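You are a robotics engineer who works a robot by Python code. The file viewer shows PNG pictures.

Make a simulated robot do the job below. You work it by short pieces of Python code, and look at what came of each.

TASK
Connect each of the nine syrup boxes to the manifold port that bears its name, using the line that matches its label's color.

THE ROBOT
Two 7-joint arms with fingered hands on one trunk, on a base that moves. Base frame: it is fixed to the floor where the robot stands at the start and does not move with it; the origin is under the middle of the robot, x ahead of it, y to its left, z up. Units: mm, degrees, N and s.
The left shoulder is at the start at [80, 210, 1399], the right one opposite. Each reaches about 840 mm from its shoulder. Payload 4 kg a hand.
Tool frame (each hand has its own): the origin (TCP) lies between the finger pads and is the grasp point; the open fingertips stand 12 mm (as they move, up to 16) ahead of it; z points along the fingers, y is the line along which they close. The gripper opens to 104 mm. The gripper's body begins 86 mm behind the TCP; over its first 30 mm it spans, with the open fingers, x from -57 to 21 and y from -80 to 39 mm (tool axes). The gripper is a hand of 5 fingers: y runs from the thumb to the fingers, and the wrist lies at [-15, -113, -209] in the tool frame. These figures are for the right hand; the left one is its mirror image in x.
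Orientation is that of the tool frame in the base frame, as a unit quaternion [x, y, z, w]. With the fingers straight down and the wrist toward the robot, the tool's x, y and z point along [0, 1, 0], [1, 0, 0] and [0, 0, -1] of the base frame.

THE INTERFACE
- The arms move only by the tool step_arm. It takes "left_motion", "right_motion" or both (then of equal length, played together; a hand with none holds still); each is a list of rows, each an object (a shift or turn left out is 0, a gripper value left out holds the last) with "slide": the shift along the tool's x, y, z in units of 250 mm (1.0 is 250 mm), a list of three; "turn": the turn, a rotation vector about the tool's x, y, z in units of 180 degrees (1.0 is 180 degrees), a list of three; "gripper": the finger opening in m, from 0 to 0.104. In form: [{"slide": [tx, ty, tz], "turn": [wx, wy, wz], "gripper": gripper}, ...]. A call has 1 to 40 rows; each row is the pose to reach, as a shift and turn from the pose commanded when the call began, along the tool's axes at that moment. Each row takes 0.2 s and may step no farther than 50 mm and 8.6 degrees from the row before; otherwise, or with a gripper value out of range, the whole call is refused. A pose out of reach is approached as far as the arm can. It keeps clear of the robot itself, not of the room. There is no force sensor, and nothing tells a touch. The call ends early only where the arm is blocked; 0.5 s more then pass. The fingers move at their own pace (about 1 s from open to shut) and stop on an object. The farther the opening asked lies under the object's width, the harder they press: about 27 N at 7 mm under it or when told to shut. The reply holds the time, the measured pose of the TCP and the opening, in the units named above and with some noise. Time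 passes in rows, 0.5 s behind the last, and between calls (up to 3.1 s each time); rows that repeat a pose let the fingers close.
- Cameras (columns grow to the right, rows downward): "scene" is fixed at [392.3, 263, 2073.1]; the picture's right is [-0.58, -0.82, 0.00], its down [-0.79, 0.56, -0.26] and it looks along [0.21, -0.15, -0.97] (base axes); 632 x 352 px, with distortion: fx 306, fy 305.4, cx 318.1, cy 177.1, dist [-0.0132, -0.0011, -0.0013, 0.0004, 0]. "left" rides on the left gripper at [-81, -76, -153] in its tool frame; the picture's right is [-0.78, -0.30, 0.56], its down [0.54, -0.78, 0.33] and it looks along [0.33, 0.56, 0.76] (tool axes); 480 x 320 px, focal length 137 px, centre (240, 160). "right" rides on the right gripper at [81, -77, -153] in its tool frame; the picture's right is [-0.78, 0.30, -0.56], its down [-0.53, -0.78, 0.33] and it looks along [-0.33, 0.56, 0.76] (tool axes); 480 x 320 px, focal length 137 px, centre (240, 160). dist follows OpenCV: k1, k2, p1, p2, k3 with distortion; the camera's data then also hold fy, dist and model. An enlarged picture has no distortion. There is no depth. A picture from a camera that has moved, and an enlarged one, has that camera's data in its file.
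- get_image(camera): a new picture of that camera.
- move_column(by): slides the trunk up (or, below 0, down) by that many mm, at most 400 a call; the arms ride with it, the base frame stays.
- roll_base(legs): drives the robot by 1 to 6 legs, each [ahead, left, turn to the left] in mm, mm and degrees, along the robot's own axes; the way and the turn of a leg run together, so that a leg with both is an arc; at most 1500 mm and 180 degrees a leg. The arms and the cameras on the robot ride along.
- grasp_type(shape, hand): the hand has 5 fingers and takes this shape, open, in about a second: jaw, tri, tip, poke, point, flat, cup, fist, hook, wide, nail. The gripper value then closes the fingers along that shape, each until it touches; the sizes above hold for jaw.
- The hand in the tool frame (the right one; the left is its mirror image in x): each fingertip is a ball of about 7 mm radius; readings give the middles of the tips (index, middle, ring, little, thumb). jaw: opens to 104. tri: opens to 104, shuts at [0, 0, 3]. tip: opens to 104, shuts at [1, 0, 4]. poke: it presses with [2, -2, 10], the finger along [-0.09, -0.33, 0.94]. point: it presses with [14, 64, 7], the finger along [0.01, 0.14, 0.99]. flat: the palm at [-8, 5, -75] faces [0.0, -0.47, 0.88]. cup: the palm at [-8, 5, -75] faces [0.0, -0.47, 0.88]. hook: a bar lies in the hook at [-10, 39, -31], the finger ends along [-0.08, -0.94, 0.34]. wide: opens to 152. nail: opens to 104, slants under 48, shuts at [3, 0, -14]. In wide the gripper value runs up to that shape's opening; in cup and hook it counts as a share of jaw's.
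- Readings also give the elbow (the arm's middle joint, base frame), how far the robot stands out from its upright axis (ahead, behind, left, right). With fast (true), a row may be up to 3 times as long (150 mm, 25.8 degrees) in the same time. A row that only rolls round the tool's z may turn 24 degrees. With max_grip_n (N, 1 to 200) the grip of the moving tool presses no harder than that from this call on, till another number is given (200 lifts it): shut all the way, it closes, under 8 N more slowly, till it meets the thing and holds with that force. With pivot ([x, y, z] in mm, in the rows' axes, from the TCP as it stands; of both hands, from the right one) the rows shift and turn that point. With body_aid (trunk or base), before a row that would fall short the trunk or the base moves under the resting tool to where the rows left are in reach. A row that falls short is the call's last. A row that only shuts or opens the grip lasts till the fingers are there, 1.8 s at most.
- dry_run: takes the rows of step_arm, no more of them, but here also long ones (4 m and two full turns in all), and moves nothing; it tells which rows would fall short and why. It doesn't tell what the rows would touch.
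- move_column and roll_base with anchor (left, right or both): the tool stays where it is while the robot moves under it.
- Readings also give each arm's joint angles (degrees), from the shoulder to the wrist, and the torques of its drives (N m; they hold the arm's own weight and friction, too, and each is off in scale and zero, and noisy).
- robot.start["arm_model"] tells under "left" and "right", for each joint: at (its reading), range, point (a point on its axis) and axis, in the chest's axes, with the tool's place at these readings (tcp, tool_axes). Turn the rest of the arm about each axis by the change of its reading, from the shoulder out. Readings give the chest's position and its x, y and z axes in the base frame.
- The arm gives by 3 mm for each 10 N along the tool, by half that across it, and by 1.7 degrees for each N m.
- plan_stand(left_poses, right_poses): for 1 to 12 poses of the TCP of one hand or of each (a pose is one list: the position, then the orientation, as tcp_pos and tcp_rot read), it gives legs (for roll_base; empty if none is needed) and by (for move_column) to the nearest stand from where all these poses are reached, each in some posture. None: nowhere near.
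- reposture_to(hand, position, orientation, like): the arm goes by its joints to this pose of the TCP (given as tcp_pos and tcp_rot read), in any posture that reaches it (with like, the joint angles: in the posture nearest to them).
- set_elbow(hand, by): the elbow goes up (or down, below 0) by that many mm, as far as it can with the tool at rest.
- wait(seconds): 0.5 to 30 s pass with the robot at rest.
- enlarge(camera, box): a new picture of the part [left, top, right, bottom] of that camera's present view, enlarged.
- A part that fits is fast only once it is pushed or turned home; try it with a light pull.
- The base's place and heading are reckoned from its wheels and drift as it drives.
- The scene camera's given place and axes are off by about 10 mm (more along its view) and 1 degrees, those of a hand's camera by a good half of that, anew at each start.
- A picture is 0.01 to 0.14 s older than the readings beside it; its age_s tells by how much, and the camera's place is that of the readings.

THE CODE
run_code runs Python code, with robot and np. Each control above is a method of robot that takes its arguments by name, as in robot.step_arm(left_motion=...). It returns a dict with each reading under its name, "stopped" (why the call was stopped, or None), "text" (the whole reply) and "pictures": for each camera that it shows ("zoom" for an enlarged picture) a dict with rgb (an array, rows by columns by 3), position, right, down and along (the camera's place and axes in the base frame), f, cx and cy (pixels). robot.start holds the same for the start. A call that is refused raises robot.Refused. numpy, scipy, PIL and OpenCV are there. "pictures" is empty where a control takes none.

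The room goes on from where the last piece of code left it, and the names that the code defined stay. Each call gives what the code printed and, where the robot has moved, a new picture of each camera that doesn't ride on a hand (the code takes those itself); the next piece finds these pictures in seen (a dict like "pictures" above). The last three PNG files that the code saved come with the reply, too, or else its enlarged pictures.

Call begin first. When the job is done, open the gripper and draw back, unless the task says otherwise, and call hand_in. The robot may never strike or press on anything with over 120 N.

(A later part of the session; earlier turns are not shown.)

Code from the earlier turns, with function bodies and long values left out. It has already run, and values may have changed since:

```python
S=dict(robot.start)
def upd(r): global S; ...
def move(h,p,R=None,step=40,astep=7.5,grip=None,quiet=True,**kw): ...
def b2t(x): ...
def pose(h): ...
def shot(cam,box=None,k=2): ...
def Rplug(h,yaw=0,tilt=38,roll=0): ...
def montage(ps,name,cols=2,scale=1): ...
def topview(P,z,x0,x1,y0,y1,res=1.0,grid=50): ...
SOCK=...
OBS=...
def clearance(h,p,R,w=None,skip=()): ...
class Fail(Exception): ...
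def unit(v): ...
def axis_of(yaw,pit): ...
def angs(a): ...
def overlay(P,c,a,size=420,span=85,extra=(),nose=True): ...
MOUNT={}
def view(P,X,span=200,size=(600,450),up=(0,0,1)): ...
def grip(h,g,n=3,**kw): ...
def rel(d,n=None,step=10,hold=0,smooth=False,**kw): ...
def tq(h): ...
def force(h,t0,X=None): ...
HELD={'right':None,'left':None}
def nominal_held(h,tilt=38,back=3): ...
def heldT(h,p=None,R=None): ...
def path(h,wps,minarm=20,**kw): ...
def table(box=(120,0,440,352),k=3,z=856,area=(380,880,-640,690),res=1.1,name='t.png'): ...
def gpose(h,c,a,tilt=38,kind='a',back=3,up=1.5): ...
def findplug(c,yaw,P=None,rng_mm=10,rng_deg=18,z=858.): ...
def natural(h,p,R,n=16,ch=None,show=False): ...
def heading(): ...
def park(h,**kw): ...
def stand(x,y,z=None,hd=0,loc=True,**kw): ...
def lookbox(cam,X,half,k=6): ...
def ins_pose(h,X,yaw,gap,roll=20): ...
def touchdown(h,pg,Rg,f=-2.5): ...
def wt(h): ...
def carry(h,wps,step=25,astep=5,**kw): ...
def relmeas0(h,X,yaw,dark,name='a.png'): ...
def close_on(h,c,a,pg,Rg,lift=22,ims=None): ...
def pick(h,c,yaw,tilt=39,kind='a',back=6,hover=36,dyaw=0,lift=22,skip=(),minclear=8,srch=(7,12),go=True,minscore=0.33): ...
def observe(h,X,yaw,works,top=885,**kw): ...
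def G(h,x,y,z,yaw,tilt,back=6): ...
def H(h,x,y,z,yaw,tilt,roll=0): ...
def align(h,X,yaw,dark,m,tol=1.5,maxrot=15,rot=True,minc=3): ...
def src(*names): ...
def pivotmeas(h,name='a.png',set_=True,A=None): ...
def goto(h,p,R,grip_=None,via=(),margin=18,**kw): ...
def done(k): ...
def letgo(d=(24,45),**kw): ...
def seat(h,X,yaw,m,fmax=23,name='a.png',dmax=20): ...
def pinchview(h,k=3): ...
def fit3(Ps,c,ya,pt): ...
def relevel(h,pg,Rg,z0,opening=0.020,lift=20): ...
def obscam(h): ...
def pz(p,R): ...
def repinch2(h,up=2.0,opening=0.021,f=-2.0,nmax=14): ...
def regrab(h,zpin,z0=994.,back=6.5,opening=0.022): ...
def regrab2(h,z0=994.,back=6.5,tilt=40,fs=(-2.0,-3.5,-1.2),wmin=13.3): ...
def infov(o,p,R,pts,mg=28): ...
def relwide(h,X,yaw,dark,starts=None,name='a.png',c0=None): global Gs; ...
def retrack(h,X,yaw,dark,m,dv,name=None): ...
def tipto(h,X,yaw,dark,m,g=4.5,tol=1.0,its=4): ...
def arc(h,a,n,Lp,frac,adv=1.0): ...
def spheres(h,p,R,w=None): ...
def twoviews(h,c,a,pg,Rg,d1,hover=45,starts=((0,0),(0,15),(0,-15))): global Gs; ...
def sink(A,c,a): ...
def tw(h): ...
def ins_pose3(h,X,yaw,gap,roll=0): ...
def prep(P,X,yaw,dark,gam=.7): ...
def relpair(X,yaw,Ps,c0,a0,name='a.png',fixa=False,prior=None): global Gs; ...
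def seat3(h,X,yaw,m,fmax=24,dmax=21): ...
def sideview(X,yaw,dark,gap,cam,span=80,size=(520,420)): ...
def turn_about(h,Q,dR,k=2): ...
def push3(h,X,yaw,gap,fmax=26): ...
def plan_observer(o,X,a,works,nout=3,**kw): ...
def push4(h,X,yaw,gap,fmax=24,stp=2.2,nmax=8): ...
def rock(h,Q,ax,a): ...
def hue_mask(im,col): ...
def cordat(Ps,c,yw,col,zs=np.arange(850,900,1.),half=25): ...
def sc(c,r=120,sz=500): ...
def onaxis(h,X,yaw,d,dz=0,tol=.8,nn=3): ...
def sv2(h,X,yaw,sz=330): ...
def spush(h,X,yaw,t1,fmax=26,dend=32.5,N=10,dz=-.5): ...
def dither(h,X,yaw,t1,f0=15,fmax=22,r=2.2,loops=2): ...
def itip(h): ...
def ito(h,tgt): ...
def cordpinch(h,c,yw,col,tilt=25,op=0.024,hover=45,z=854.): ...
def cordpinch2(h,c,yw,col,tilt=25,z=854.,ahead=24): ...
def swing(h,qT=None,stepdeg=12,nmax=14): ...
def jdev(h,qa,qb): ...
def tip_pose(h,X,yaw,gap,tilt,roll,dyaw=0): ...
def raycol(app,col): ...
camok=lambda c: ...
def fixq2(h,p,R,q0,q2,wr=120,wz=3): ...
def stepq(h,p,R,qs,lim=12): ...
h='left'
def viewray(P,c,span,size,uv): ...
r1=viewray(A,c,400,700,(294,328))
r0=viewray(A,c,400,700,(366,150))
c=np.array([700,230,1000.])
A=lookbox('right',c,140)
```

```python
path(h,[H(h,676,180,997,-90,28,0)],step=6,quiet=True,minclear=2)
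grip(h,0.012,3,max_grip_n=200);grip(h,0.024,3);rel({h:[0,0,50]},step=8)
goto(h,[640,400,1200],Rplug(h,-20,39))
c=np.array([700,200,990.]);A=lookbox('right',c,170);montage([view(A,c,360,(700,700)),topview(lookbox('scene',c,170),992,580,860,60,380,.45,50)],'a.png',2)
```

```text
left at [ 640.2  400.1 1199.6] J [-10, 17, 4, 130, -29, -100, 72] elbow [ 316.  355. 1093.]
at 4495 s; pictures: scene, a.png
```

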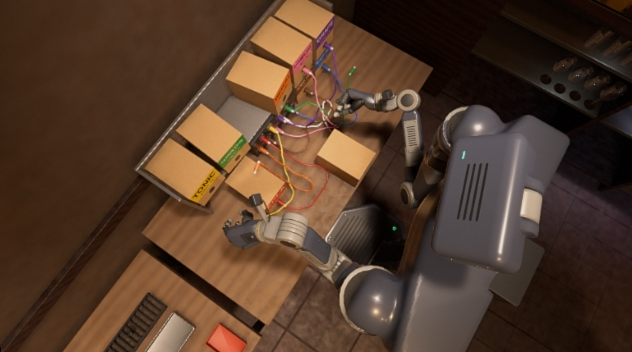

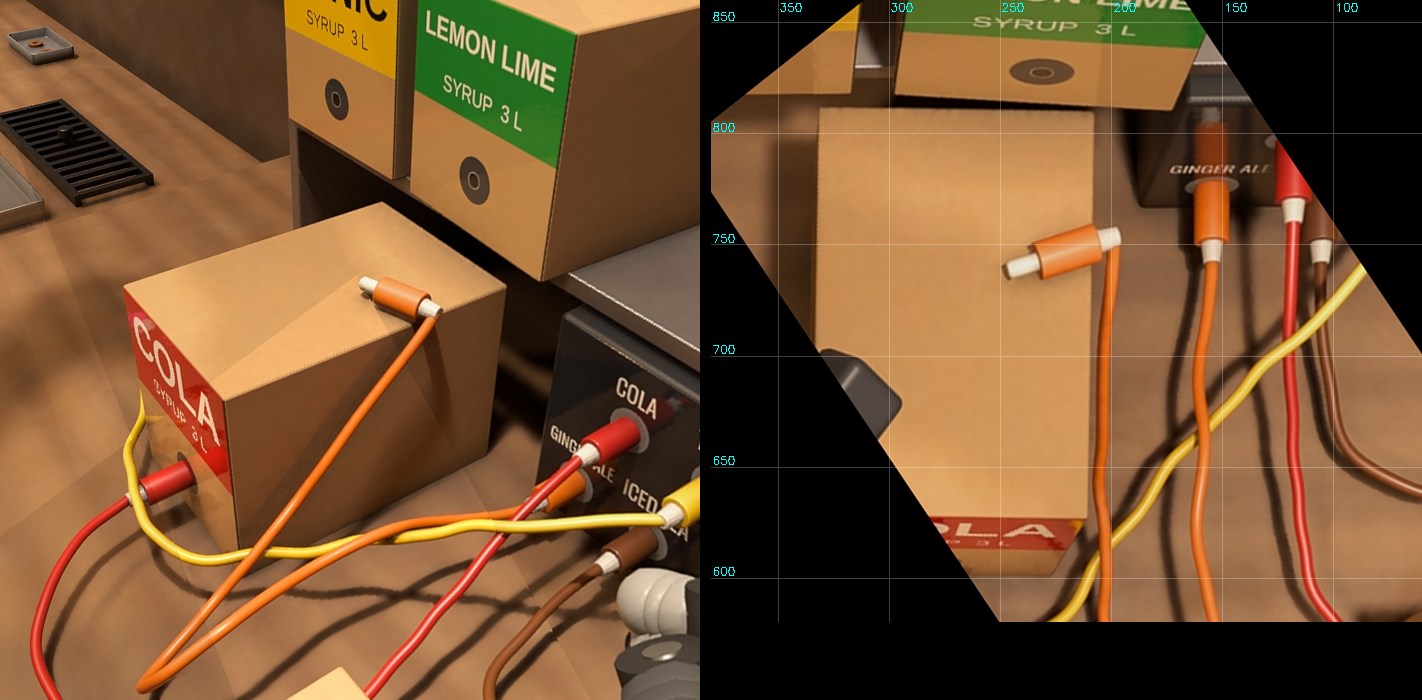

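```python
c,yw=findplug([746,221],110,z=992.)
for rl in(0,-10,-20,-30):
    for tl in(39,30):
        R=H('right',0,0,0,yw,tl,rl)[1];p=c-axis_of(yw,0)*4-R.apply([0,0,3.8])+[0,0,1.5]
        print(rl,tl,clearance('right',p,R,28,('cola',)),clearance('right',p,R,28,('lemon',)),natural('right',p,R))
Xg,yg=SOCK['ginger'];HELD['right']=nominal_held('right',39,4)
print([(r,)+tuple(clearance('right',*ins_pose('right',Xg,yg,-14,r),14,('ginger','ginger2'))[:2]) for r in(-50,-35,-20,0,20,40)])
```

```text
found [747.  219.7 992. ] yaw 107.8 score 0.53
0 39 (np.float64(-0.3), 'lemon', 15) (np.float64(4.3), 'cola', 0) [  3.9  36.1 -31.3  58.   54.3 -50.5   4. ]
0 30 (np.float64(-0.8), 'lemon', 15) (np.float64(4.3), 'cola', 0) [  9.7  40.9 -49.4  61.7  48.7 -48.   17.2]
-10 39 (np.float64(9.4), 'lemon', 15) (np.float64(1.5), 'cola', 1) [ 22.3  42.5 -70.7  61.8  76.6 -28.    3. ]
-10 30 (np.float64(10.6), 'lemon', 15) (np.float64(1.5), 'cola', 1) [ 13.7  34.6 -51.   66.8  46.9 -38.3  11.4]
-20 39 (np.float64(10.9), 'lemon', 10) (np.float64(-2.1), 'cola', 1) [  4.5  25.  -26.3  62.9  68.  -36.1 -25.2]
-20 30 (np.float64(14.0), 'lemon', 10) (np.float64(-2.0), 'cola', 1) [ -3.2  22.6 -18.4  68.9  46.4 -35.7 -13.6]
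-30 39 (np.float64(13.1), 'lemon', 10) (np.float64(-5.5), 'cola', 1) [ 11.1  23.2 -36.1  61.3  91.9 -28.7 -50.1]
-30 30 (np.float64(17.7), 'lemon', 10) (np.float64(-5.4), 'cola', 1) [ 12.1  21.2 -40.4  68.2  67.3 -21.3 -30.3]
[(-50, np.float64(33.2), 'shelf'), (-35, np.float64(35.1), 'shelf'), (-20, np.float64(37.4), 'shelf'), (0, np.float64(36.6), 'shelf'), (20, np.float64(33.2), 'shelf'), (40, np.float64(30.7), 'shelf')]
at 4497 s; pictures: 4980_zoom.png
```

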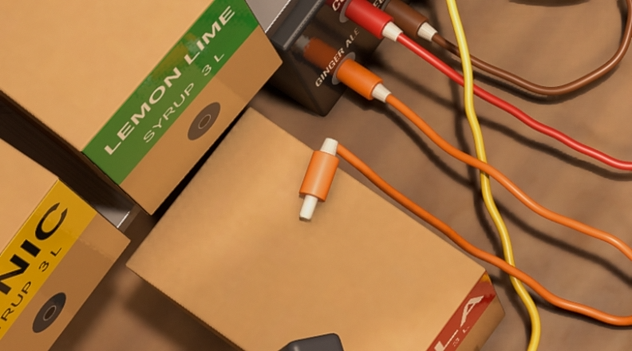

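```python
h='right';goto('left',[620,560,1230],Rplug('left',-20,39))
def gp(h,c,yw,gy,tl,rl,back):
    R=H(h,0,0,0,gy,tl,rl)[1];return np.array(c)-axis_of(yw,0)*back-R.apply([0,0,3.8])+[0,0,1.5],R
pg,Rg=gp(h,c,yw,100,39,-4,3);print(clearance(h,pg,Rg,28,('cola',)),natural(h,pg,Rg))
cv=Rg.apply(MOUNT[h][0]);hv=cv/cv[2]*36
goto(h,pg+[-50,-30,110],Rg,grip_=0.028);path(h,[(pg+hv,Rg)],quiet=True,step=20,minclear=5)
A=lookbox(h,c+axis_of(yw,0)*8,40);c,yw=findplug(c,yw,A,7,12,z=992.);montage([overlay(A,c,axis_of(yw,0),size=400)],'a.png',1);print(S['right_joint angles'])
```

```text
left at [ 620.3  560.  1229.4] J [95, 64, -76, 126, 34, -82, 102] elbow [ 212.  633. 1247.]
(np.float64(9.7), 'lemon', 4) [  1.8  28.8 -26.9  65.5  43.4 -44.1  11.4]
found [746.8 219.7 992. ] yaw 107.8 score 0.48
[23.6, 35.1, -60.0, 77.1, 46.9, -42.6, 29.2]
at 4511 s; pictures: scene, a.png
```

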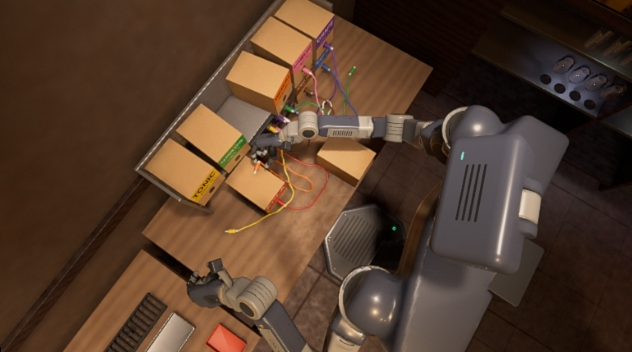

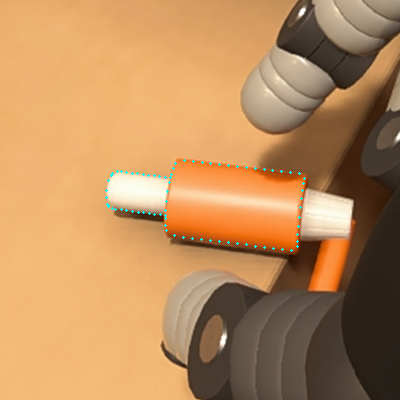

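```python
a=axis_of(yw,0);pg,Rg=gp(h,c-[0,0,2],yw,101,39,-3,1.5);grip(h,0.026,2)
close_on(h,c-[0,0,1],a,pg,Rg,16)
```

```text
touch F -5.2 err [-0.1 -1.5  4.4] w 11.9 w 9.4 tips [[0.4, 12.0, 4.7], [1.0, -13.3, 2.6]]
at 4521 s; pictures: scene, a.png
```

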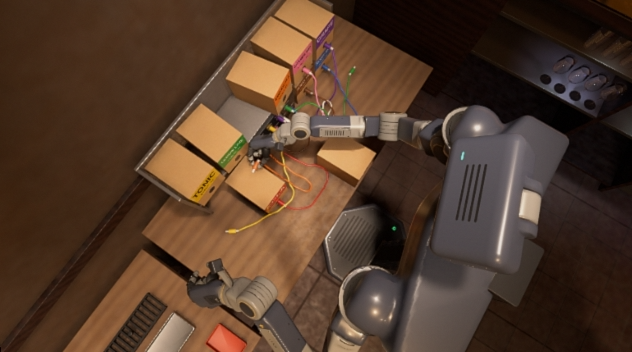

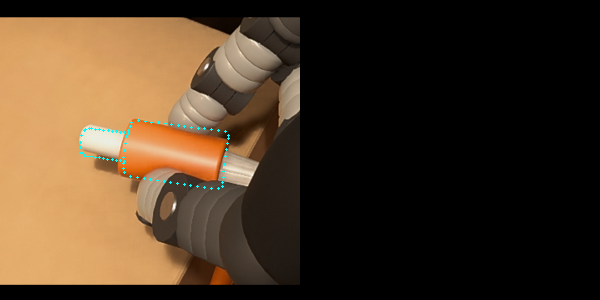

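```python
rel({h:[-10,14,-8]},step=6,hold=1);print(wt(h),pose(h)[0]);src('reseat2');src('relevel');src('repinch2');pivotmeas(h,set_=False)
```

```text
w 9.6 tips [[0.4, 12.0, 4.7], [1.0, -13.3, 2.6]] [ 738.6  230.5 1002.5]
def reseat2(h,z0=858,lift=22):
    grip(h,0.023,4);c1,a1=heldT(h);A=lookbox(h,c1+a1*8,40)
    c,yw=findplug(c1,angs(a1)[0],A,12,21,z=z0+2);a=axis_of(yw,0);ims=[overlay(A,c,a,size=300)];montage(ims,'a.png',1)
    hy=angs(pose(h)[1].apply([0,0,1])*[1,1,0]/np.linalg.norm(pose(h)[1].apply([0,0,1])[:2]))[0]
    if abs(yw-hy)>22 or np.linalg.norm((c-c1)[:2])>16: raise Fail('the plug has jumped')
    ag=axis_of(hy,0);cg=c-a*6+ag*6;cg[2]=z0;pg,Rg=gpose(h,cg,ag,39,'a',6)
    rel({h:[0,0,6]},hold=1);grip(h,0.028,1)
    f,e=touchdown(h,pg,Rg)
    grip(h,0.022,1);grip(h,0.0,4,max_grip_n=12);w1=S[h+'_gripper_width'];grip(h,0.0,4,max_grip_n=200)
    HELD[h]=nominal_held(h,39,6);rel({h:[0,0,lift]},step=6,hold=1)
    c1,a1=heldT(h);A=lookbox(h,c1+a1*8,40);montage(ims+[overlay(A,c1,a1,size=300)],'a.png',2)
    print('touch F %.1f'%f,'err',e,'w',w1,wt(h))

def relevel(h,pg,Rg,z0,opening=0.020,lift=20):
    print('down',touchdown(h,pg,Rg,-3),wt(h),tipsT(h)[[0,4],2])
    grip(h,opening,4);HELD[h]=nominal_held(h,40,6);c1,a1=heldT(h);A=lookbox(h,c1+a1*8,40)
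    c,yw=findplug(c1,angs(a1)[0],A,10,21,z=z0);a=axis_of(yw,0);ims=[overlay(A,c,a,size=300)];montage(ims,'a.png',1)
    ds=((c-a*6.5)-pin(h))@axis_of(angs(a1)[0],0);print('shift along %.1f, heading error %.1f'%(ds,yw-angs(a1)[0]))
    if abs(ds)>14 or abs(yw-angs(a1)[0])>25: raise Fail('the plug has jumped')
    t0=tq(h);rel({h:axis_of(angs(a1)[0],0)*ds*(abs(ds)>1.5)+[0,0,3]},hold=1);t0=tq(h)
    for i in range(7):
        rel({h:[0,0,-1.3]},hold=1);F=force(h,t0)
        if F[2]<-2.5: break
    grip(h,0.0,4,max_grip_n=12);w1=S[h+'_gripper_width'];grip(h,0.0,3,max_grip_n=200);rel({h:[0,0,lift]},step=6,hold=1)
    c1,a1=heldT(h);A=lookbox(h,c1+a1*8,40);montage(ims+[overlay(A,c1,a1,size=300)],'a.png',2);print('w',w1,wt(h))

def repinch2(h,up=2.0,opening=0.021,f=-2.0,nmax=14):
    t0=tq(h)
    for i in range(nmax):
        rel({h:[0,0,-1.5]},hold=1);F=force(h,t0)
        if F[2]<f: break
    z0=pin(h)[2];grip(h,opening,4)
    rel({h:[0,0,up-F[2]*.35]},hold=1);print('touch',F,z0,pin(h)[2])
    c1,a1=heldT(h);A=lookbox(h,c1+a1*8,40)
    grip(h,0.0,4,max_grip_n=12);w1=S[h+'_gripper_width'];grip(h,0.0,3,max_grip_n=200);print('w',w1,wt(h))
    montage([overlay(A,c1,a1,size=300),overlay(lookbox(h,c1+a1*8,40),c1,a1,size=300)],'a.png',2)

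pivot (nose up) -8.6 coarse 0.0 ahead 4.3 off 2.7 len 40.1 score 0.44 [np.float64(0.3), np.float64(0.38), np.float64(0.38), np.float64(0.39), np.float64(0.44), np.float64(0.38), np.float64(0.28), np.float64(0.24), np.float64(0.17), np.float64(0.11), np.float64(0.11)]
at 4522 s; pictures: scene, a.png
```

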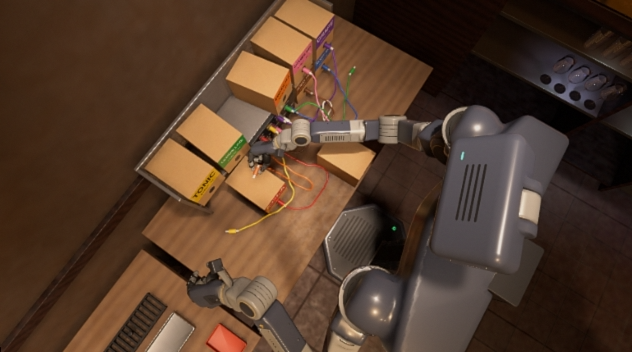

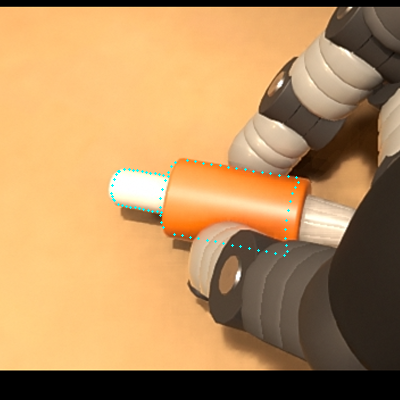

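```python
pg,Rg=G(h,732,238,992,98,39);print(clearance(h,pg,Rg,22,('cola',)))
relevel(h,pg,Rg,994.,opening=0.022,lift=14)
```

```text
(np.float64(21.4), 'lemon', 15)
down (np.float64(-3.9769497404033176), array([-0.3, -1.4,  0.2])) w 10.5 tips [[1.1, 10.8, 4.0], [1.7, -12.1, 2.6]] [994.3 995.7]
found [733.8 229.1 994. ] yaw 104.3 score 0.48
shift along -9.1, heading error 6.4
w 12.6 w 10.1 tips [[2.4, 11.5, 4.4], [0.5, -15.3, 3.2]]
at 4536 s; pictures: scene, a.png
```

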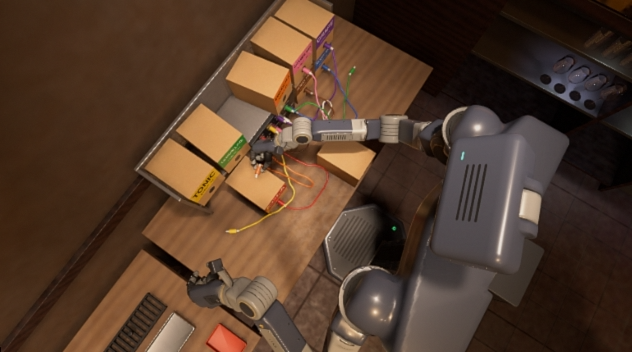

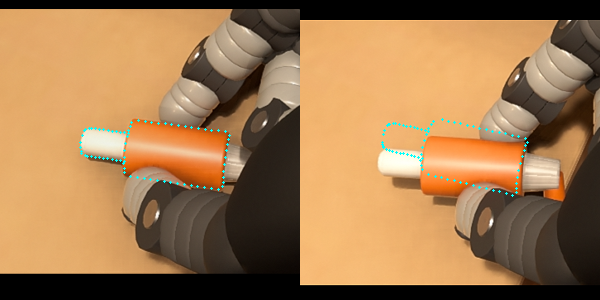

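```python
def reseat3(h,z0,back=3.5,lift=16,op=0.026,first=True):
    if first:
        t0=tq(h)
        for i in range(16):
            rel({h:[0,0,-2]},hold=1)
            if force(h,t0)[2]<-2: break
        grip(h,op,4)
    c1,a1=heldT(h);c1[2]=z0;rel({h:[0,0,5]},hold=1);A=lookbox(h,c1+a1*8,40)
    c,yw=findplug(c1,angs(a1)[0],A,12,21,z=z0);a=axis_of(yw,0);ims=[overlay(A,c,a,size=300)];montage(ims,'a.png',1)
    if np.linalg.norm((c-c1)[:2])>18: raise Fail('jumped')
    c[2]=z0-2;pg,Rg=gpose(h,c,a,39,'a',back)
    if clearance(h,pg,Rg,26,('cola','diet','table'))[0]<4: raise Fail('clearance')
    f,e=touchdown(h,pg,Rg)
    grip(h,0.022,1);grip(h,0.0,4,max_grip_n=12);w1=S[h+'_gripper_width'];grip(h,0.0,4,max_grip_n=200)
    HELD[h]=nominal_held(h,39,back);rel({h:[0,0,lift]},step=6,hold=1)
    c1,a1=heldT(h);A=lookbox(h,c1+a1*8,40);montage(ims+[overlay(A,c1,a1,size=300)],'a.png',2)
    print('touch F %.1f'%f,'err',e,'w',w1,wt(h))
reseat3(h,994.)
```

```text
found [735.2 226.9 994. ] yaw 97.9 score 0.48
touch F -7.3 err [ 0.8 -0.6  1. ] w 16.5 w 15.4 tips [[1.1, 13.0, 3.7], [1.4, -12.2, 2.2]]
at 4552 s; pictures: scene, a.png
```

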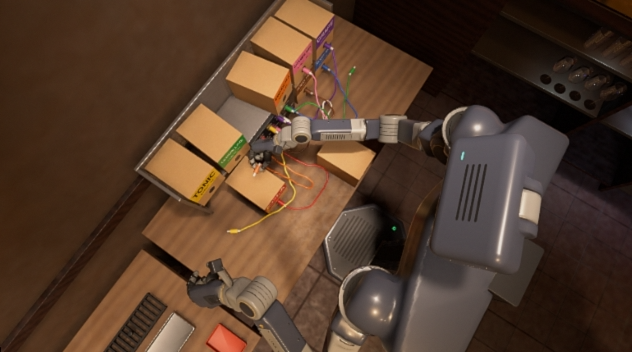

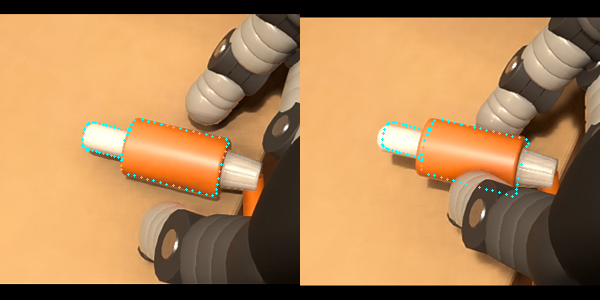

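```python
X,yaw=SOCK['ginger'];X=np.array(X,float);dark=True;n=axis_of(yaw,0)
w1=ins_pose(h,X,yaw,14,0);w2=ins_pose(h,X,yaw,-14,0);print(natural(h,*w2,show=2))
carry(h,[H(h,715,150,1040,75,42,0),H(h,715,40,1050,40,42,0),H(h,728,-58,1048,12,39,0)],step=14,astep=5)
camok=lambda c:c[0]<720 and c[1]>60
observe('left',X,yaw,[w1,w2,pose(h)],top=1000,minang=30,camok=camok,n=8000)
m=relmeas0(h,X,yaw,dark)
```

```text
35 38 [  3.  25. -23.  80. -35. -77. 114.] [ 359.  -64. 1105.]
    35 36 [  9.  27. -33.  80. -31. -79. 117.] [ 365.  -82. 1110.]
[  2.5  25.5 -22.8  80.1 -34.8 -76.9 113.9]
carried, w [14.6, 14.4, 14.4] J [24, 16, -45, 96, -32, -80, 111]
observer poses 25 22
left at [ 617.6   96.6 1081.2] err [-0.4  2.  -1.3] ang 0.3 clear (np.float64(30.1), 'table', 4) J [29, 36, -61, 71, 98, -82, 129] elbow [ 389.  466. 1132.]
observer camera [ 719.  256. 1080.]
BAD gap 41.8 left 1.8 up 5.2 | yaw 1.7 pitch 0.7 | disc [0.9, 0.28] plug [0.56, 0.48] res 0.4 offpinch 3.1 ahead 7.0 w 14.4
at 4563 s; pictures: scene, a.png
```

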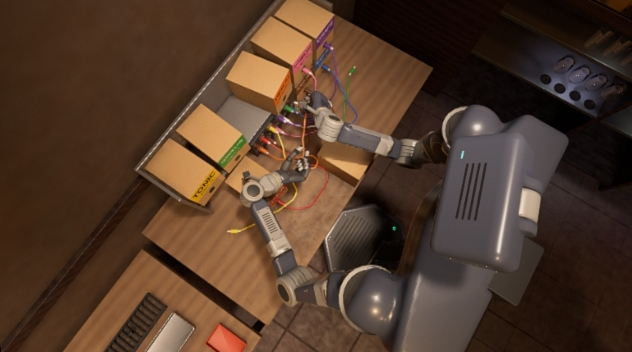

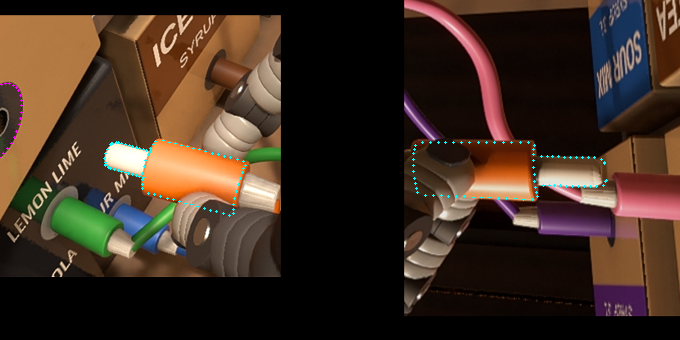

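```python
camok=lambda c:(X-c)@n>0.4*np.linalg.norm(X-c) and c[1]>40
observe('left',X,yaw,[w1,w2,pose(h)],top=1020,minang=30,camok=camok,n=10000)
w1=ins_pose(h,X,yaw,16,0);path(h,[w1],step=10,astep=3,minclear=4)
m=relmeas0(h,X,yaw,dark)
```

```text
observer poses 9 9
   x clearance (np.float64(17.4), 'table', 4)
   x arm clearance (other arm, room) (14, 47)
   x arm clearance (other arm, room) (11, 48)
   x clearance (np.float64(14.7), 'table', 4)
   x arm clearance (other arm, room) (16, 47)
   x arm clearance (other arm, room) (12, 48)
   x clearance (np.float64(15.4), 'table', 4)
left at [ 551.4  116.1 1120.5] err [-1.  -3.5  1.1] ang 0.2 clear (np.float64(22.4), 'table', 4) J [63, -14, -64, 115, 51, -91, 156] elbow [ 195.  305. 1098.]
observer camera [ 549.  306. 1117.]
right at [ 757.7  -54.3 1039.8] err [ 0.1  1.3 -2.2] ang 0.2 clear (np.float64(30.0), 'ginger', 0) J [22, 23, -43, 90, -24, -78, 106] elbow [ 336. -103. 1100.]
ok  gap 11.5 left 4.8 up -3.5 | yaw 7.4 pitch -2.3 | disc [0.7, 0.91] plug [0.51, 0.47] res 0.1 offpinch 3.3 ahead 5.4 w 15.4
at 4566 s; pictures: scene, a.png
```

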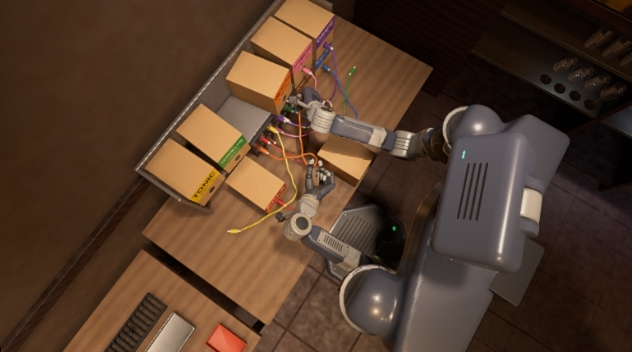

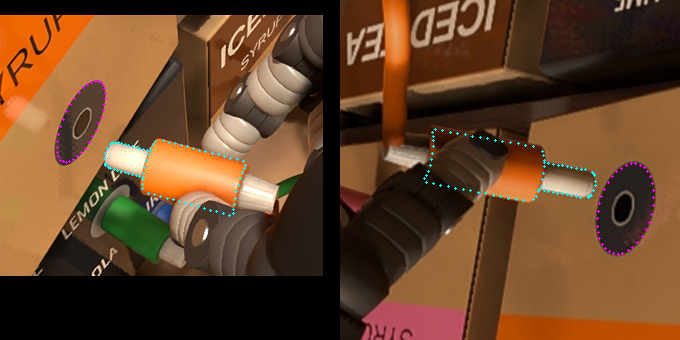

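```python
m=align(h,X,yaw,dark,m,maxrot=10,minc=4)
seat(h,X,yaw,m)
```

```text
ok  gap 7.3 left -0.2 up 1.0 | yaw 1.0 pitch 2.0 | disc [0.6, 0.88] plug [0.44, 0.47] res 0.4 offpinch 4.2 ahead 4.9 w 15.4
push (N, depth, Fz) [(3, 4.8, 0), (6, 6.2, 0), (8, 6.9, -2), (13, 10.3, -2), (15, 11.9, -2), (18, 12.5, -1), (19, 15.9, -1)] F [18.4  3.5 -1.4] w 13.4 tips [[1.1, 13.0, 3.7], [0.2, -10.7, 2.4]]
at 4573 s; pictures: scene, a.png
```

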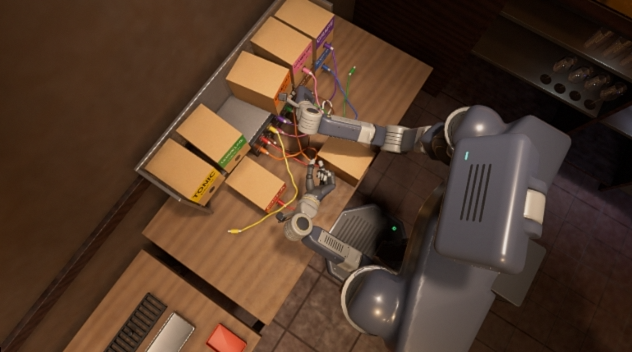

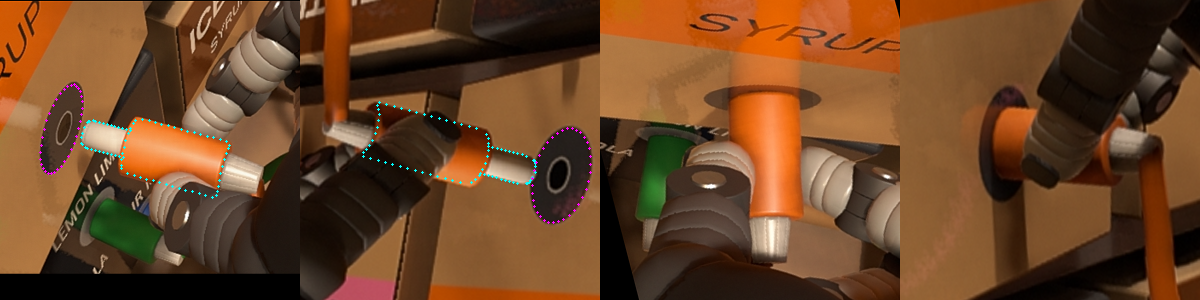

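```python
letgo();done('orange-box')
```

```text
pull [18.7, 3.0, -2.5, -6.4] moved -3.9
15 ['blue-box', 'blue-port', 'brown-port', 'pink-port', 'white-port', 'orange-port', 'purple-port', 'purple-box', 'brown-box', 'pink-box', 'red-port', 'red-box', 'yellow-port', 'green-port', 'orange-box']
at 4581 s; pictures: scene, a.png
```

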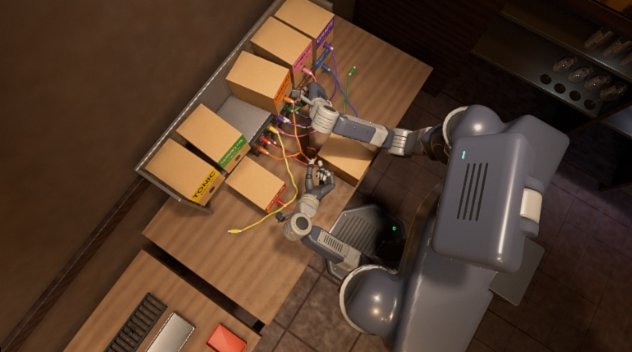

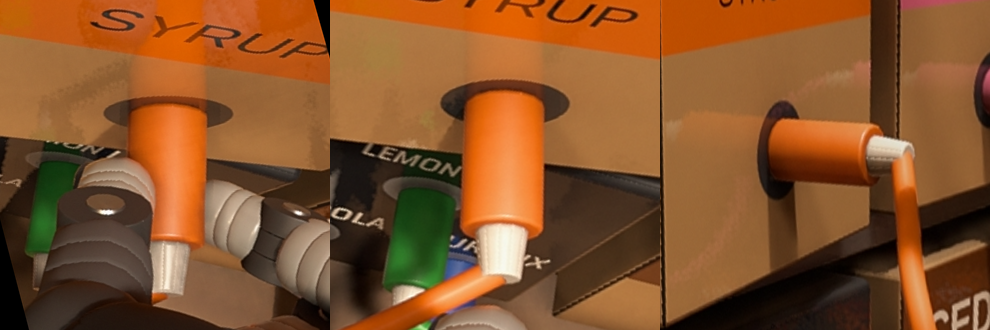

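```python
OBS['orgp']=([763,-62,1028],[810,-38,1050]);OBS['grnp']=([776,-64,935],[815,-46,952])
rel({h:[-35,0,50]},step=15);grip(h,0.0)
goto('left',[640,480,1230],Rplug('left',-40,50),via=[(pose('left')[0]+[20,80,70],pose('left')[1])])
goto('right',[640,-330,1090],Rplug('right',60,55),via=[(np.array([680,-200,1150.]),Rplug('right',30,45))])
c=np.array([670,-110,920.]);A=lookbox('right',c,170);montage([view(A,c,340,(750,750)),sc(c,170,750)],'a.png',2)
```

```text
left at [ 640.1  480.1 1230.2] J [52, 20, -17, 128, 29, -89, 51] elbow [ 296.  441. 1096.]
at 4622 s; pictures: scene, a.png
```

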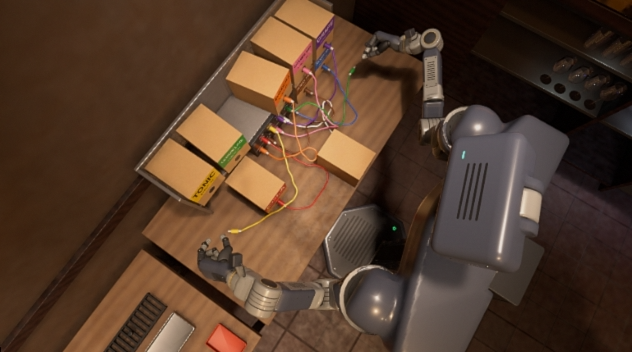

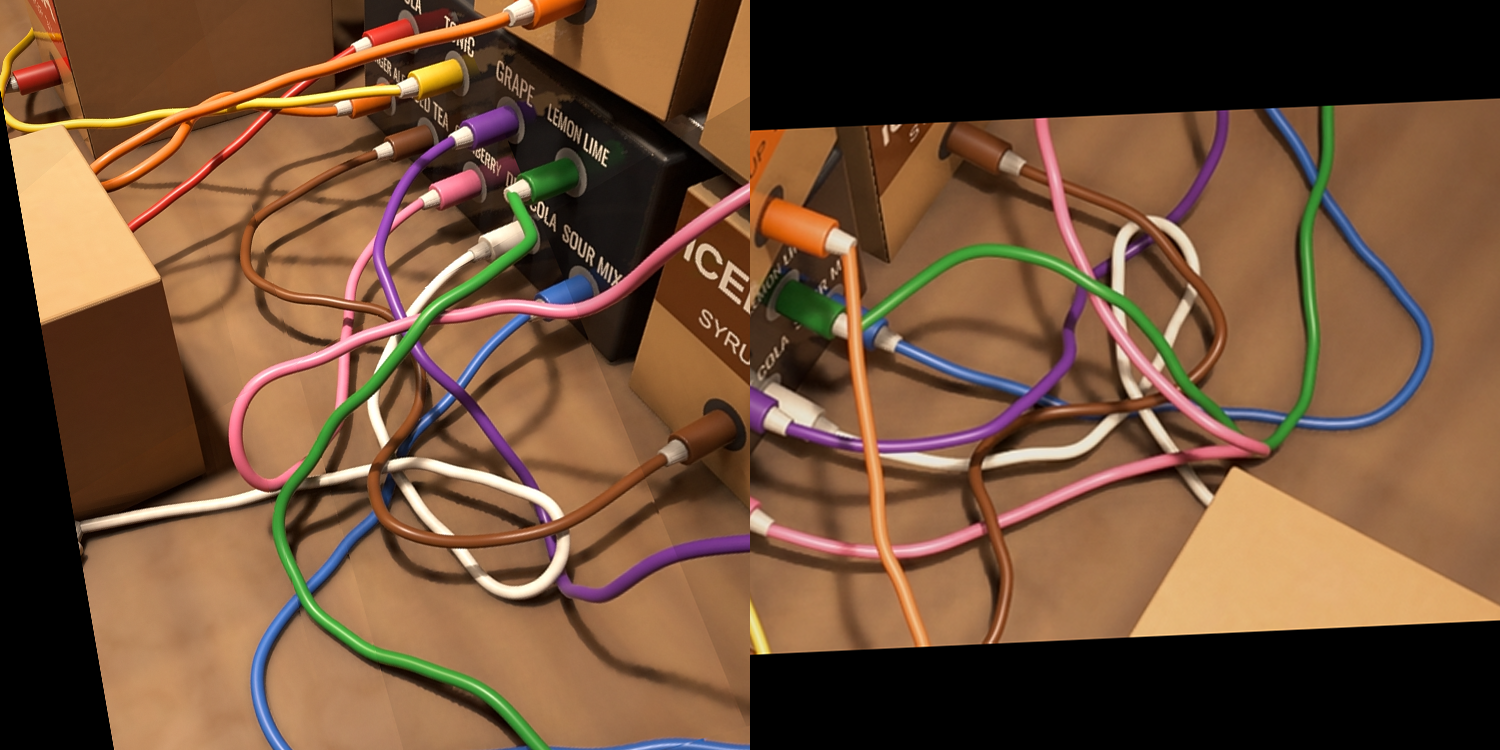

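```python
OBS['purc']=([740,-335,975],[815,-295,1048])
goto('right',[600,-330,1200],Rplug('right',70,45));goto('left',[620,480,1250],Rplug('left',-40,50));stand(140,-150,1375,0)
c,yw=findplug([705,-405],-90)
B=lookbox('scene',np.array([690,-345,858.]),70);q,d=cordat([B,B],[692,-345],110,'green',zs=[857.],half=20);print(q)
pg,Rg=G(h,q[0],q[1],856,108,25,back=0);print(clearance(h,pg,Rg,24,('table',)),natural(h,pg,Rg))
goto(h,pg+[-60,-20,170],Rg,grip_=0.024);path(h,[(pg+[0,0,45],Rg)],quiet=True,step=20)
A=lookbox(h,q,60);montage([topview(A,857,640,750,-420,-290,.3,20),topview(B,857,640,750,-420,-290,.3,20)],'a.png',2);print(S['right_joint angles'])
```

```text
drift [-0.89, 1.75, -0.25] n 239 med 0.32
chest [ 140.4 -150.4 1376.7] heading -0.2
found [ 704.  -400.3  858. ] yaw -87.9 score 0.56
[ 690.  -345.7  857. ]
(np.float64(43.5), 'purc', 4) [ 32.7  29.5 -32.8  48.3  59.8 -55.  -37.4]
[39.6, 30.0, -41.0, 58.7, 59.1, -59.3, -28.8]
at 4642 s; pictures: scene, a.png
```

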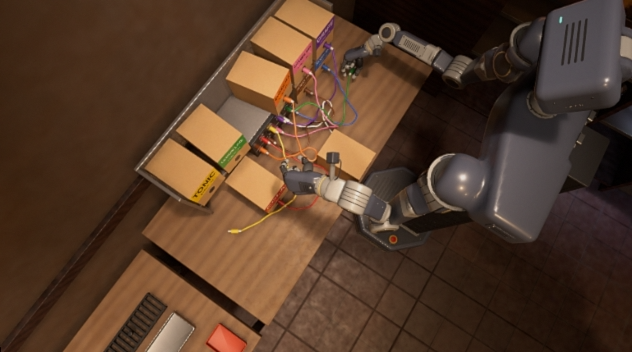

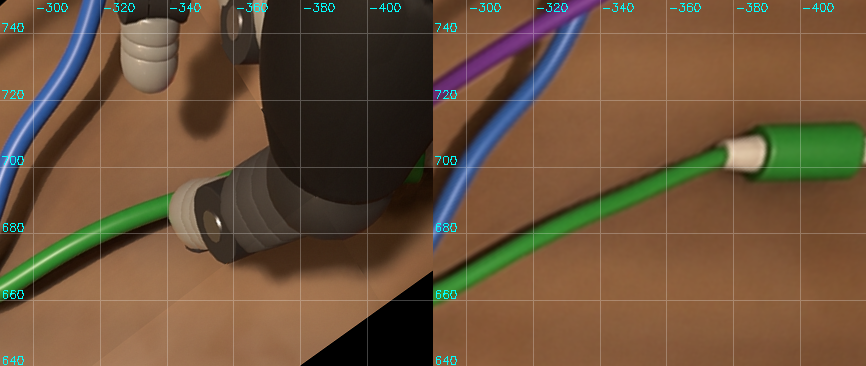

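```python
pg,Rg=G(h,687,-337,856,111,25,back=0);move(h,pg+[0,0,22],Rg,step=12);print(touchdown(h,pg,Rg,-1.5));rel({h:[0,0,1.5]},hold=1)
grip(h,0.018,1);grip(h,0.0,7,max_grip_n=8);print(wt(h));rel({h:[0,0,25]},step=6,hold=1);p=pose(h)[0]
montage([view(lookbox(h,p,50),p,100,(400,400))],'a.png',1);print(wt(h))
```

```text
(np.float64(-1.9880040331490465), array([1.2, 1.7, 1.5]))
w 0.1 tips [[1.1, 4.9, 5.2], [-0.6, -9.0, 4.8]]
w 0.1 tips [[1.1, 6.1, 4.6], [-0.6, -9.0, 4.8]]
at 4653 s; pictures: scene, a.png
```

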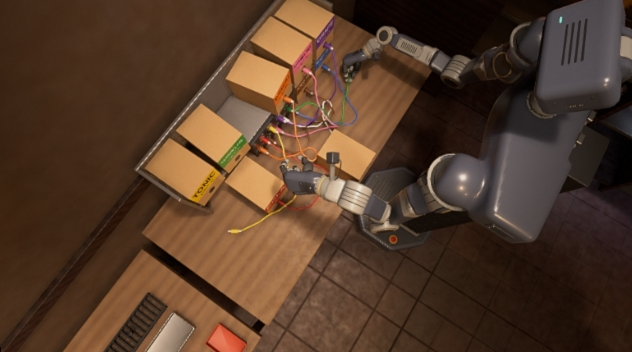

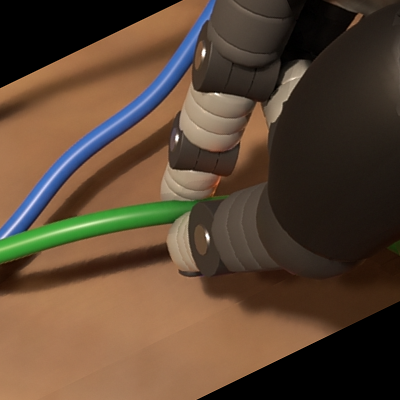

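```python
path(h,[H(h,665,-335,872,111,25,0),H(h,545,-365,872,105,25,0)],step=9,quiet=True,skip=('table',));rel({h:[0,0,-8]},hold=1)
grip(h,0.024,3,max_grip_n=200);rel({h:[0,0,50]},step=10)
goto(h,[600,-540,1200],Rplug(h,60,39))
P=table((230,0,460,190),4,area=(380,920,-660,60),res=.7)
```

```text
at 4663 s; pictures: scene, t.png
```

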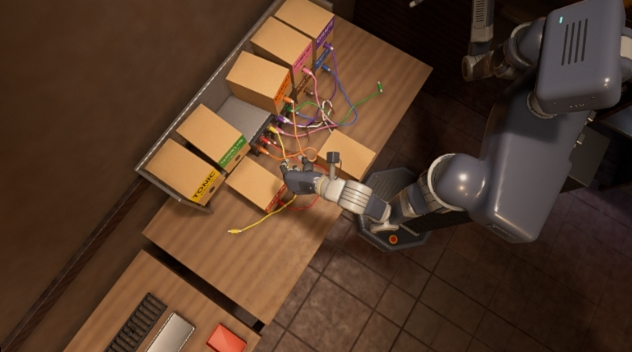

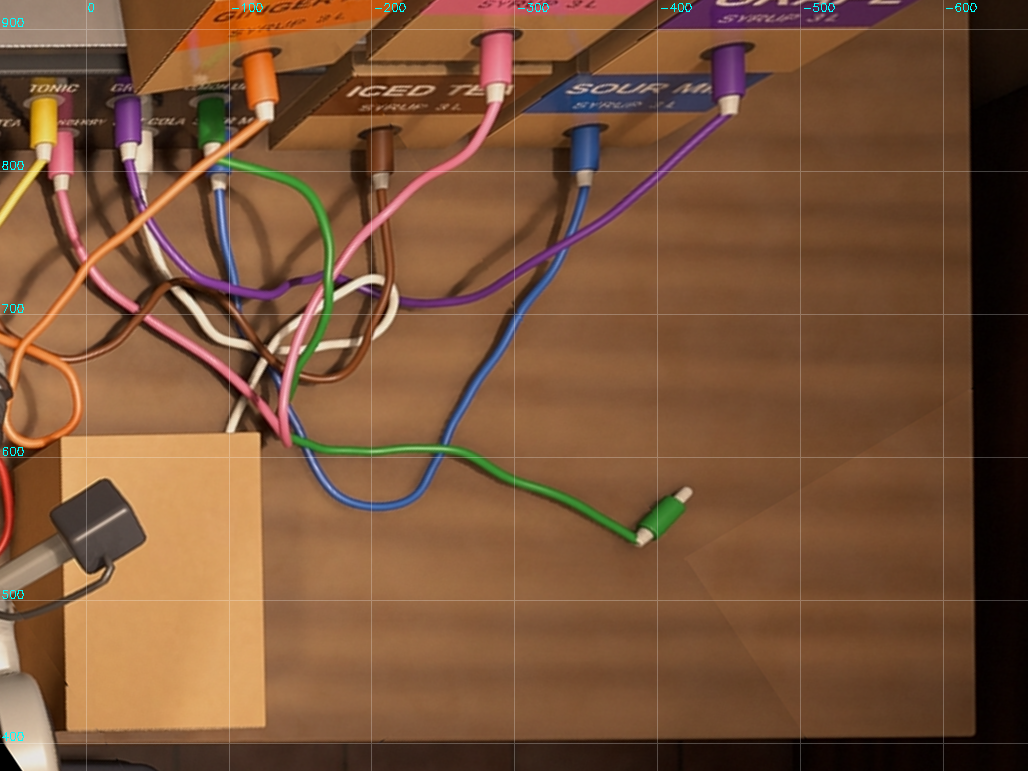

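```python
c,yw=findplug([557,-403],-45);h='left';pg,Rg=G(h,c[0],c[1],858,yw,39)
for ch in[(110,-400,1375,0),(90,-450,1375,0),(110,-330,1375,-12),(90,-400,1375,-10)]: print(ch,natural(h,pg,Rg,ch=ch,show=1))
print(pose('right')[0],OBS.keys())
```

```text
found [ 557.  -401.3  858. ] yaw -44.3 score 0.55
    35 45 [ 17.  -6. -56.  77. -56. -46. 127.] [ 144. -187. 1078.]
(110, -400, 1375, 0) [ 17.   -5.6 -56.3  77.2 -56.2 -46.4 127.4]
    35 57 [ 19.  -9. -44.  80. -52. -36. 114.] [ 105. -248. 1081.]
(90, -450, 1375, 0) [ 19.4  -9.  -44.2  79.9 -52.1 -35.7 114.4]
    33 34 [ 40.  -3. -83.  75. -57. -58. 138.] [ 202. -134. 1076.]
(110, -330, 1375, -12) [ 40.   -3.3 -82.9  74.9 -57.4 -58.3 138.3]
    35 45 [  8.  -9. -36.  81. -57. -45. 127.] [ 140. -194. 1082.]
(90, -400, 1375, -10) [  8.2  -9.1 -35.9  80.7 -57.1 -44.7 126.8]
[ 601.4 -540.6 1201.1] dict_keys(['table', 'lower', 'shelf', 'sideL', 'sideR', 'back', 'cola', 'diet', 'table2', 'grape', 'cran', 'ginger', 'ginger2', 'lemon', 'tonic', 'redp', 'purp', 'yelp', 'pinkp', 'orgp', 'grnp', 'purc'])
at 4663 s; pictures: 5174_zoom.png
```

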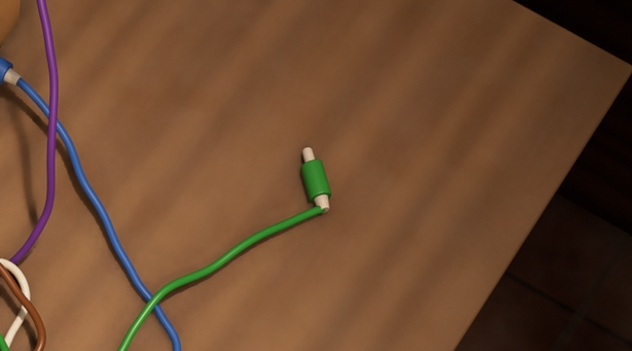

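```python
Ps=shot('scene');k=Ps.rgb.shape[1]/632
for uv in[(465,65),(440,95),(500,110),(480,40)]:
    o,d=Ps.ray(uv[0]*k,uv[1]*k);print(uv,[(o+d*(z-o[2])/d[2]).round().tolist() for z in(0,800)])
park('right',fw=400,side=300);goto('left',[600,150,1250],pose('left')[1]);print(pose('right')[0],b2t(S['right_elbow']),b2t(S['left_elbow']))
stand(100,-400,1375,0);qn=natural(h,pg,Rg,show=1)
goto(h,pg+[0,0,220],Rg,grip_=0.034);print(S['left_joint angles'])
c,a=pick(h,c,yw,go=False);print(S['left_joint angles'])
```

```text
(465, 65) [[225.0, -1466.0, 0.0], [287.0, -764.0, 800.0]]
(440, 95) [[264.0, -1129.0, 0.0], [311.0, -557.0, 800.0]]
(500, 110) [[-166.0, -1269.0, 0.0], [47.0, -643.0, 800.0]]
(480, 40) [[229.0, -1735.0, 0.0], [290.0, -929.0, 800.0]]
[ 536.4 -451.7 1264.5] [ 245.6 -481.6 1102.6] [ 283.   145.6 1093.7]
drift [-2.36, 5.02, -0.01] n 369 med 0.68
chest [ 103.7 -407.1 1374.8] heading -0.0
    35 48 [ 26.  -7. -61.  77. -57. -44. 124.] [ 133. -202. 1079.]
[5.9, 7.9, -53.6, 113.4, -34.2, -84.8, 101.3]
plug [ 557.5 -403.9  860. ] yaw -43.6 score 0.52
[12.1, -8.9, -51.3, 86.4, -54.2, -50.3, 120.5]
at 4673 s; pictures: scene, a.png
```

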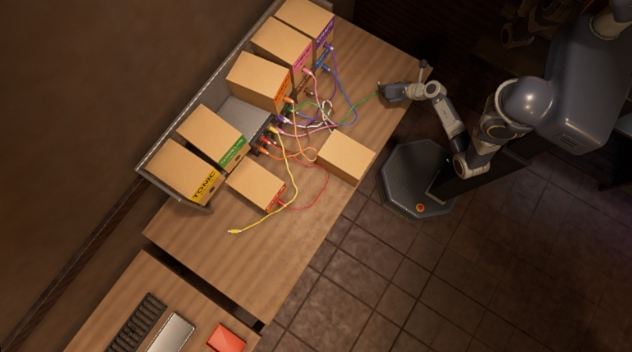

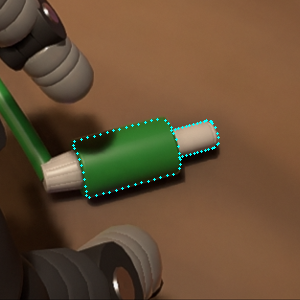

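```python
grip(h,0.028,2);pg,Rg=gpose(h,c,a,39,'a',3.5)
close_on(h,c+[0,0,1],a,pg,Rg,22)
```

```text
touch F -7.9 err [0.8 0.2 0. ] w 20.8 w 16.2 tips [[-1.2, 12.4, 3.0], [-2.4, -12.7, 2.7]]
at 4686 s; pictures: scene, a.png
```

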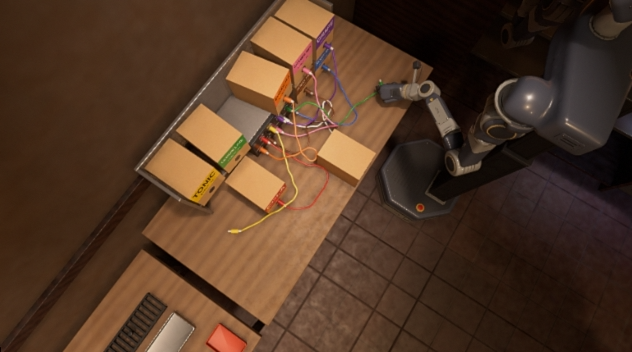

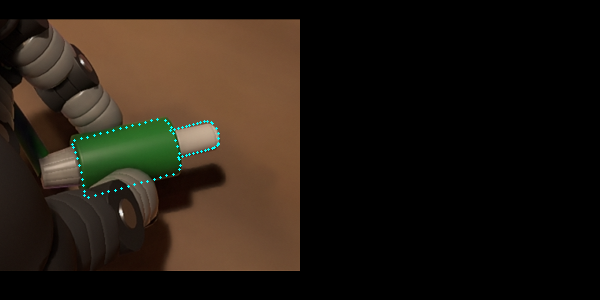

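```python
X,yaw=SOCK['lemon'];X=np.array(X,float);dark=True;n=axis_of(yaw,0);HELD[h]=nominal_held(h,39,3.5)
for r in(-40,-25,0):
    w=ins_pose(h,X,yaw,-14,r);print(r,clearance(h,*w,14,('lemon',)),clearance(h,*w,14))
    for ch in[(190,0,1385,0),(190,-100,1385,0),(190,100,1385,0)]: natural(h,*w,ch=ch,show=1)
```

```text
-40 (np.float64(31.8), 'ginger', 20) (np.float64(5.9), 'lemon', 0)
    31 32 [-10.  23. -20.  61. -78. -83. 125.] [ 369.  199. 1103.]
    35 50 [ -4.  17.  -6.  68. -85. -65. 122.] [ 338.  107. 1093.]
    11 11 [ -11.   40.  -55.   47.  -48. -104.  136.] [ 450.  289. 1148.]
-25 (np.float64(35.2), 'shelf', 1) (np.float64(5.8), 'lemon', 0)
    34 36 [-12.  22. -12.  71. -67. -79. 120.] [ 361.  194. 1100.]
    35 52 [ -4.  18.  -1.  76. -67. -63. 113.] [ 339.  104. 1094.]
    15 15 [  -8.   36.  -47.   59.  -45. -100.  134.] [ 435.  302. 1136.]
0 (np.float64(37.5), 'shelf', 0) (np.float64(5.7), 'lemon', 0)
    35 36 [ -1.  23. -15.  83. -39. -79. 115.] [ 365.  212. 1101.]
    35 46 [ 15.  21. -15.  84. -33. -69. 103.] [ 354.  137. 1099.]
    23 23 [ -2.  32. -37.  75. -33. -92. 132.] [ 412.  316. 1122.]
at 4686 s; pictures: none, as the robot has not moved
```

```python
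carry(h,[H(h,560,-370,950,-42,52,0),H(h,565,-310,1040,-30,65,-8),H(h,580,-240,1095,-15,68,-18)],step=14,astep=5)
stand(104,-230,None,heading(),loc=False);print(pose(h)[0],wt(h));im1=sc(pose(h)[0]+[60,-20,-120],220,600)
montage([im1],'a.png',1)
```

```text
carried, w [16.2, 15.2, 15.2] J [19, -20, -40, 106, -94, -46, 146]
chest [ 105.9 -228.6 1376.2] heading -0.0
[ 582.1  -61.5 1093.9] w 15.2 tips [[-1.2, 12.4, 3.0], [-3.0, -14.4, 3.1]]
at 4694 s; pictures: scene, a.png
```

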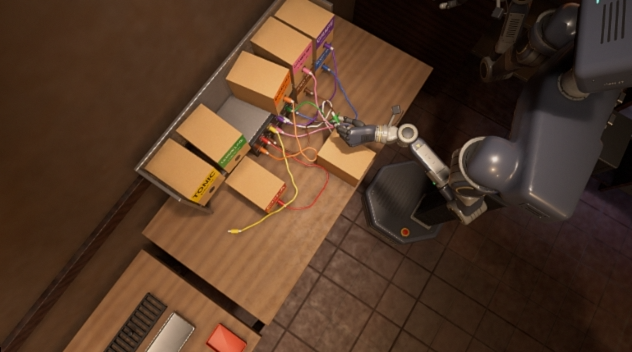

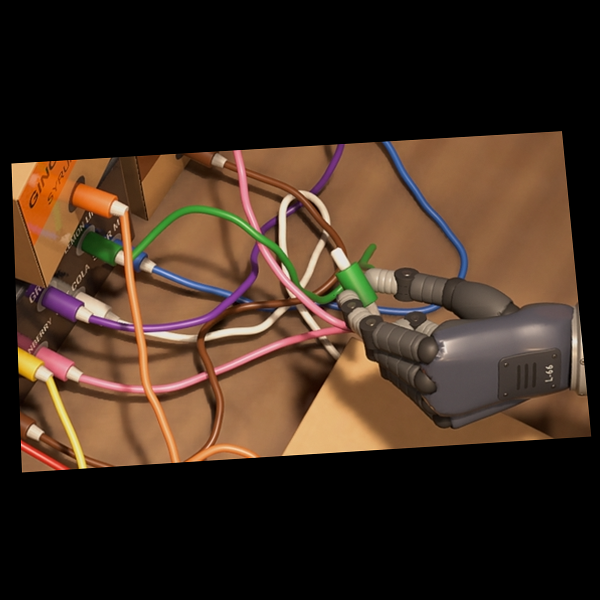

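```python
carry(h,[H(h,610,-40,1190,-10,75,-18)],step=12,astep=5)
stand(104,-60,None,heading(),loc=False);print(pose(h)[0],wt(h),pose('right')[0])
c=np.array([660,0,1030.]);montage([view(lookbox('right',c,220),c,460,(700,700)),sc(c,220,700)],'a.png',2)
```

```text
carried, w [15.1] J [21, -8, -44, 114, -82, -53, 134]
chest [ 103.   -62.6 1375.3] heading -0.1
[ 609.1  125.1 1188.9] w 15.1 tips [[-1.2, 12.4, 3.0], [-3.0, -14.4, 3.1]] [ 502.1 -361.8 1263.6]
at 4700 s; pictures: scene, a.png
```

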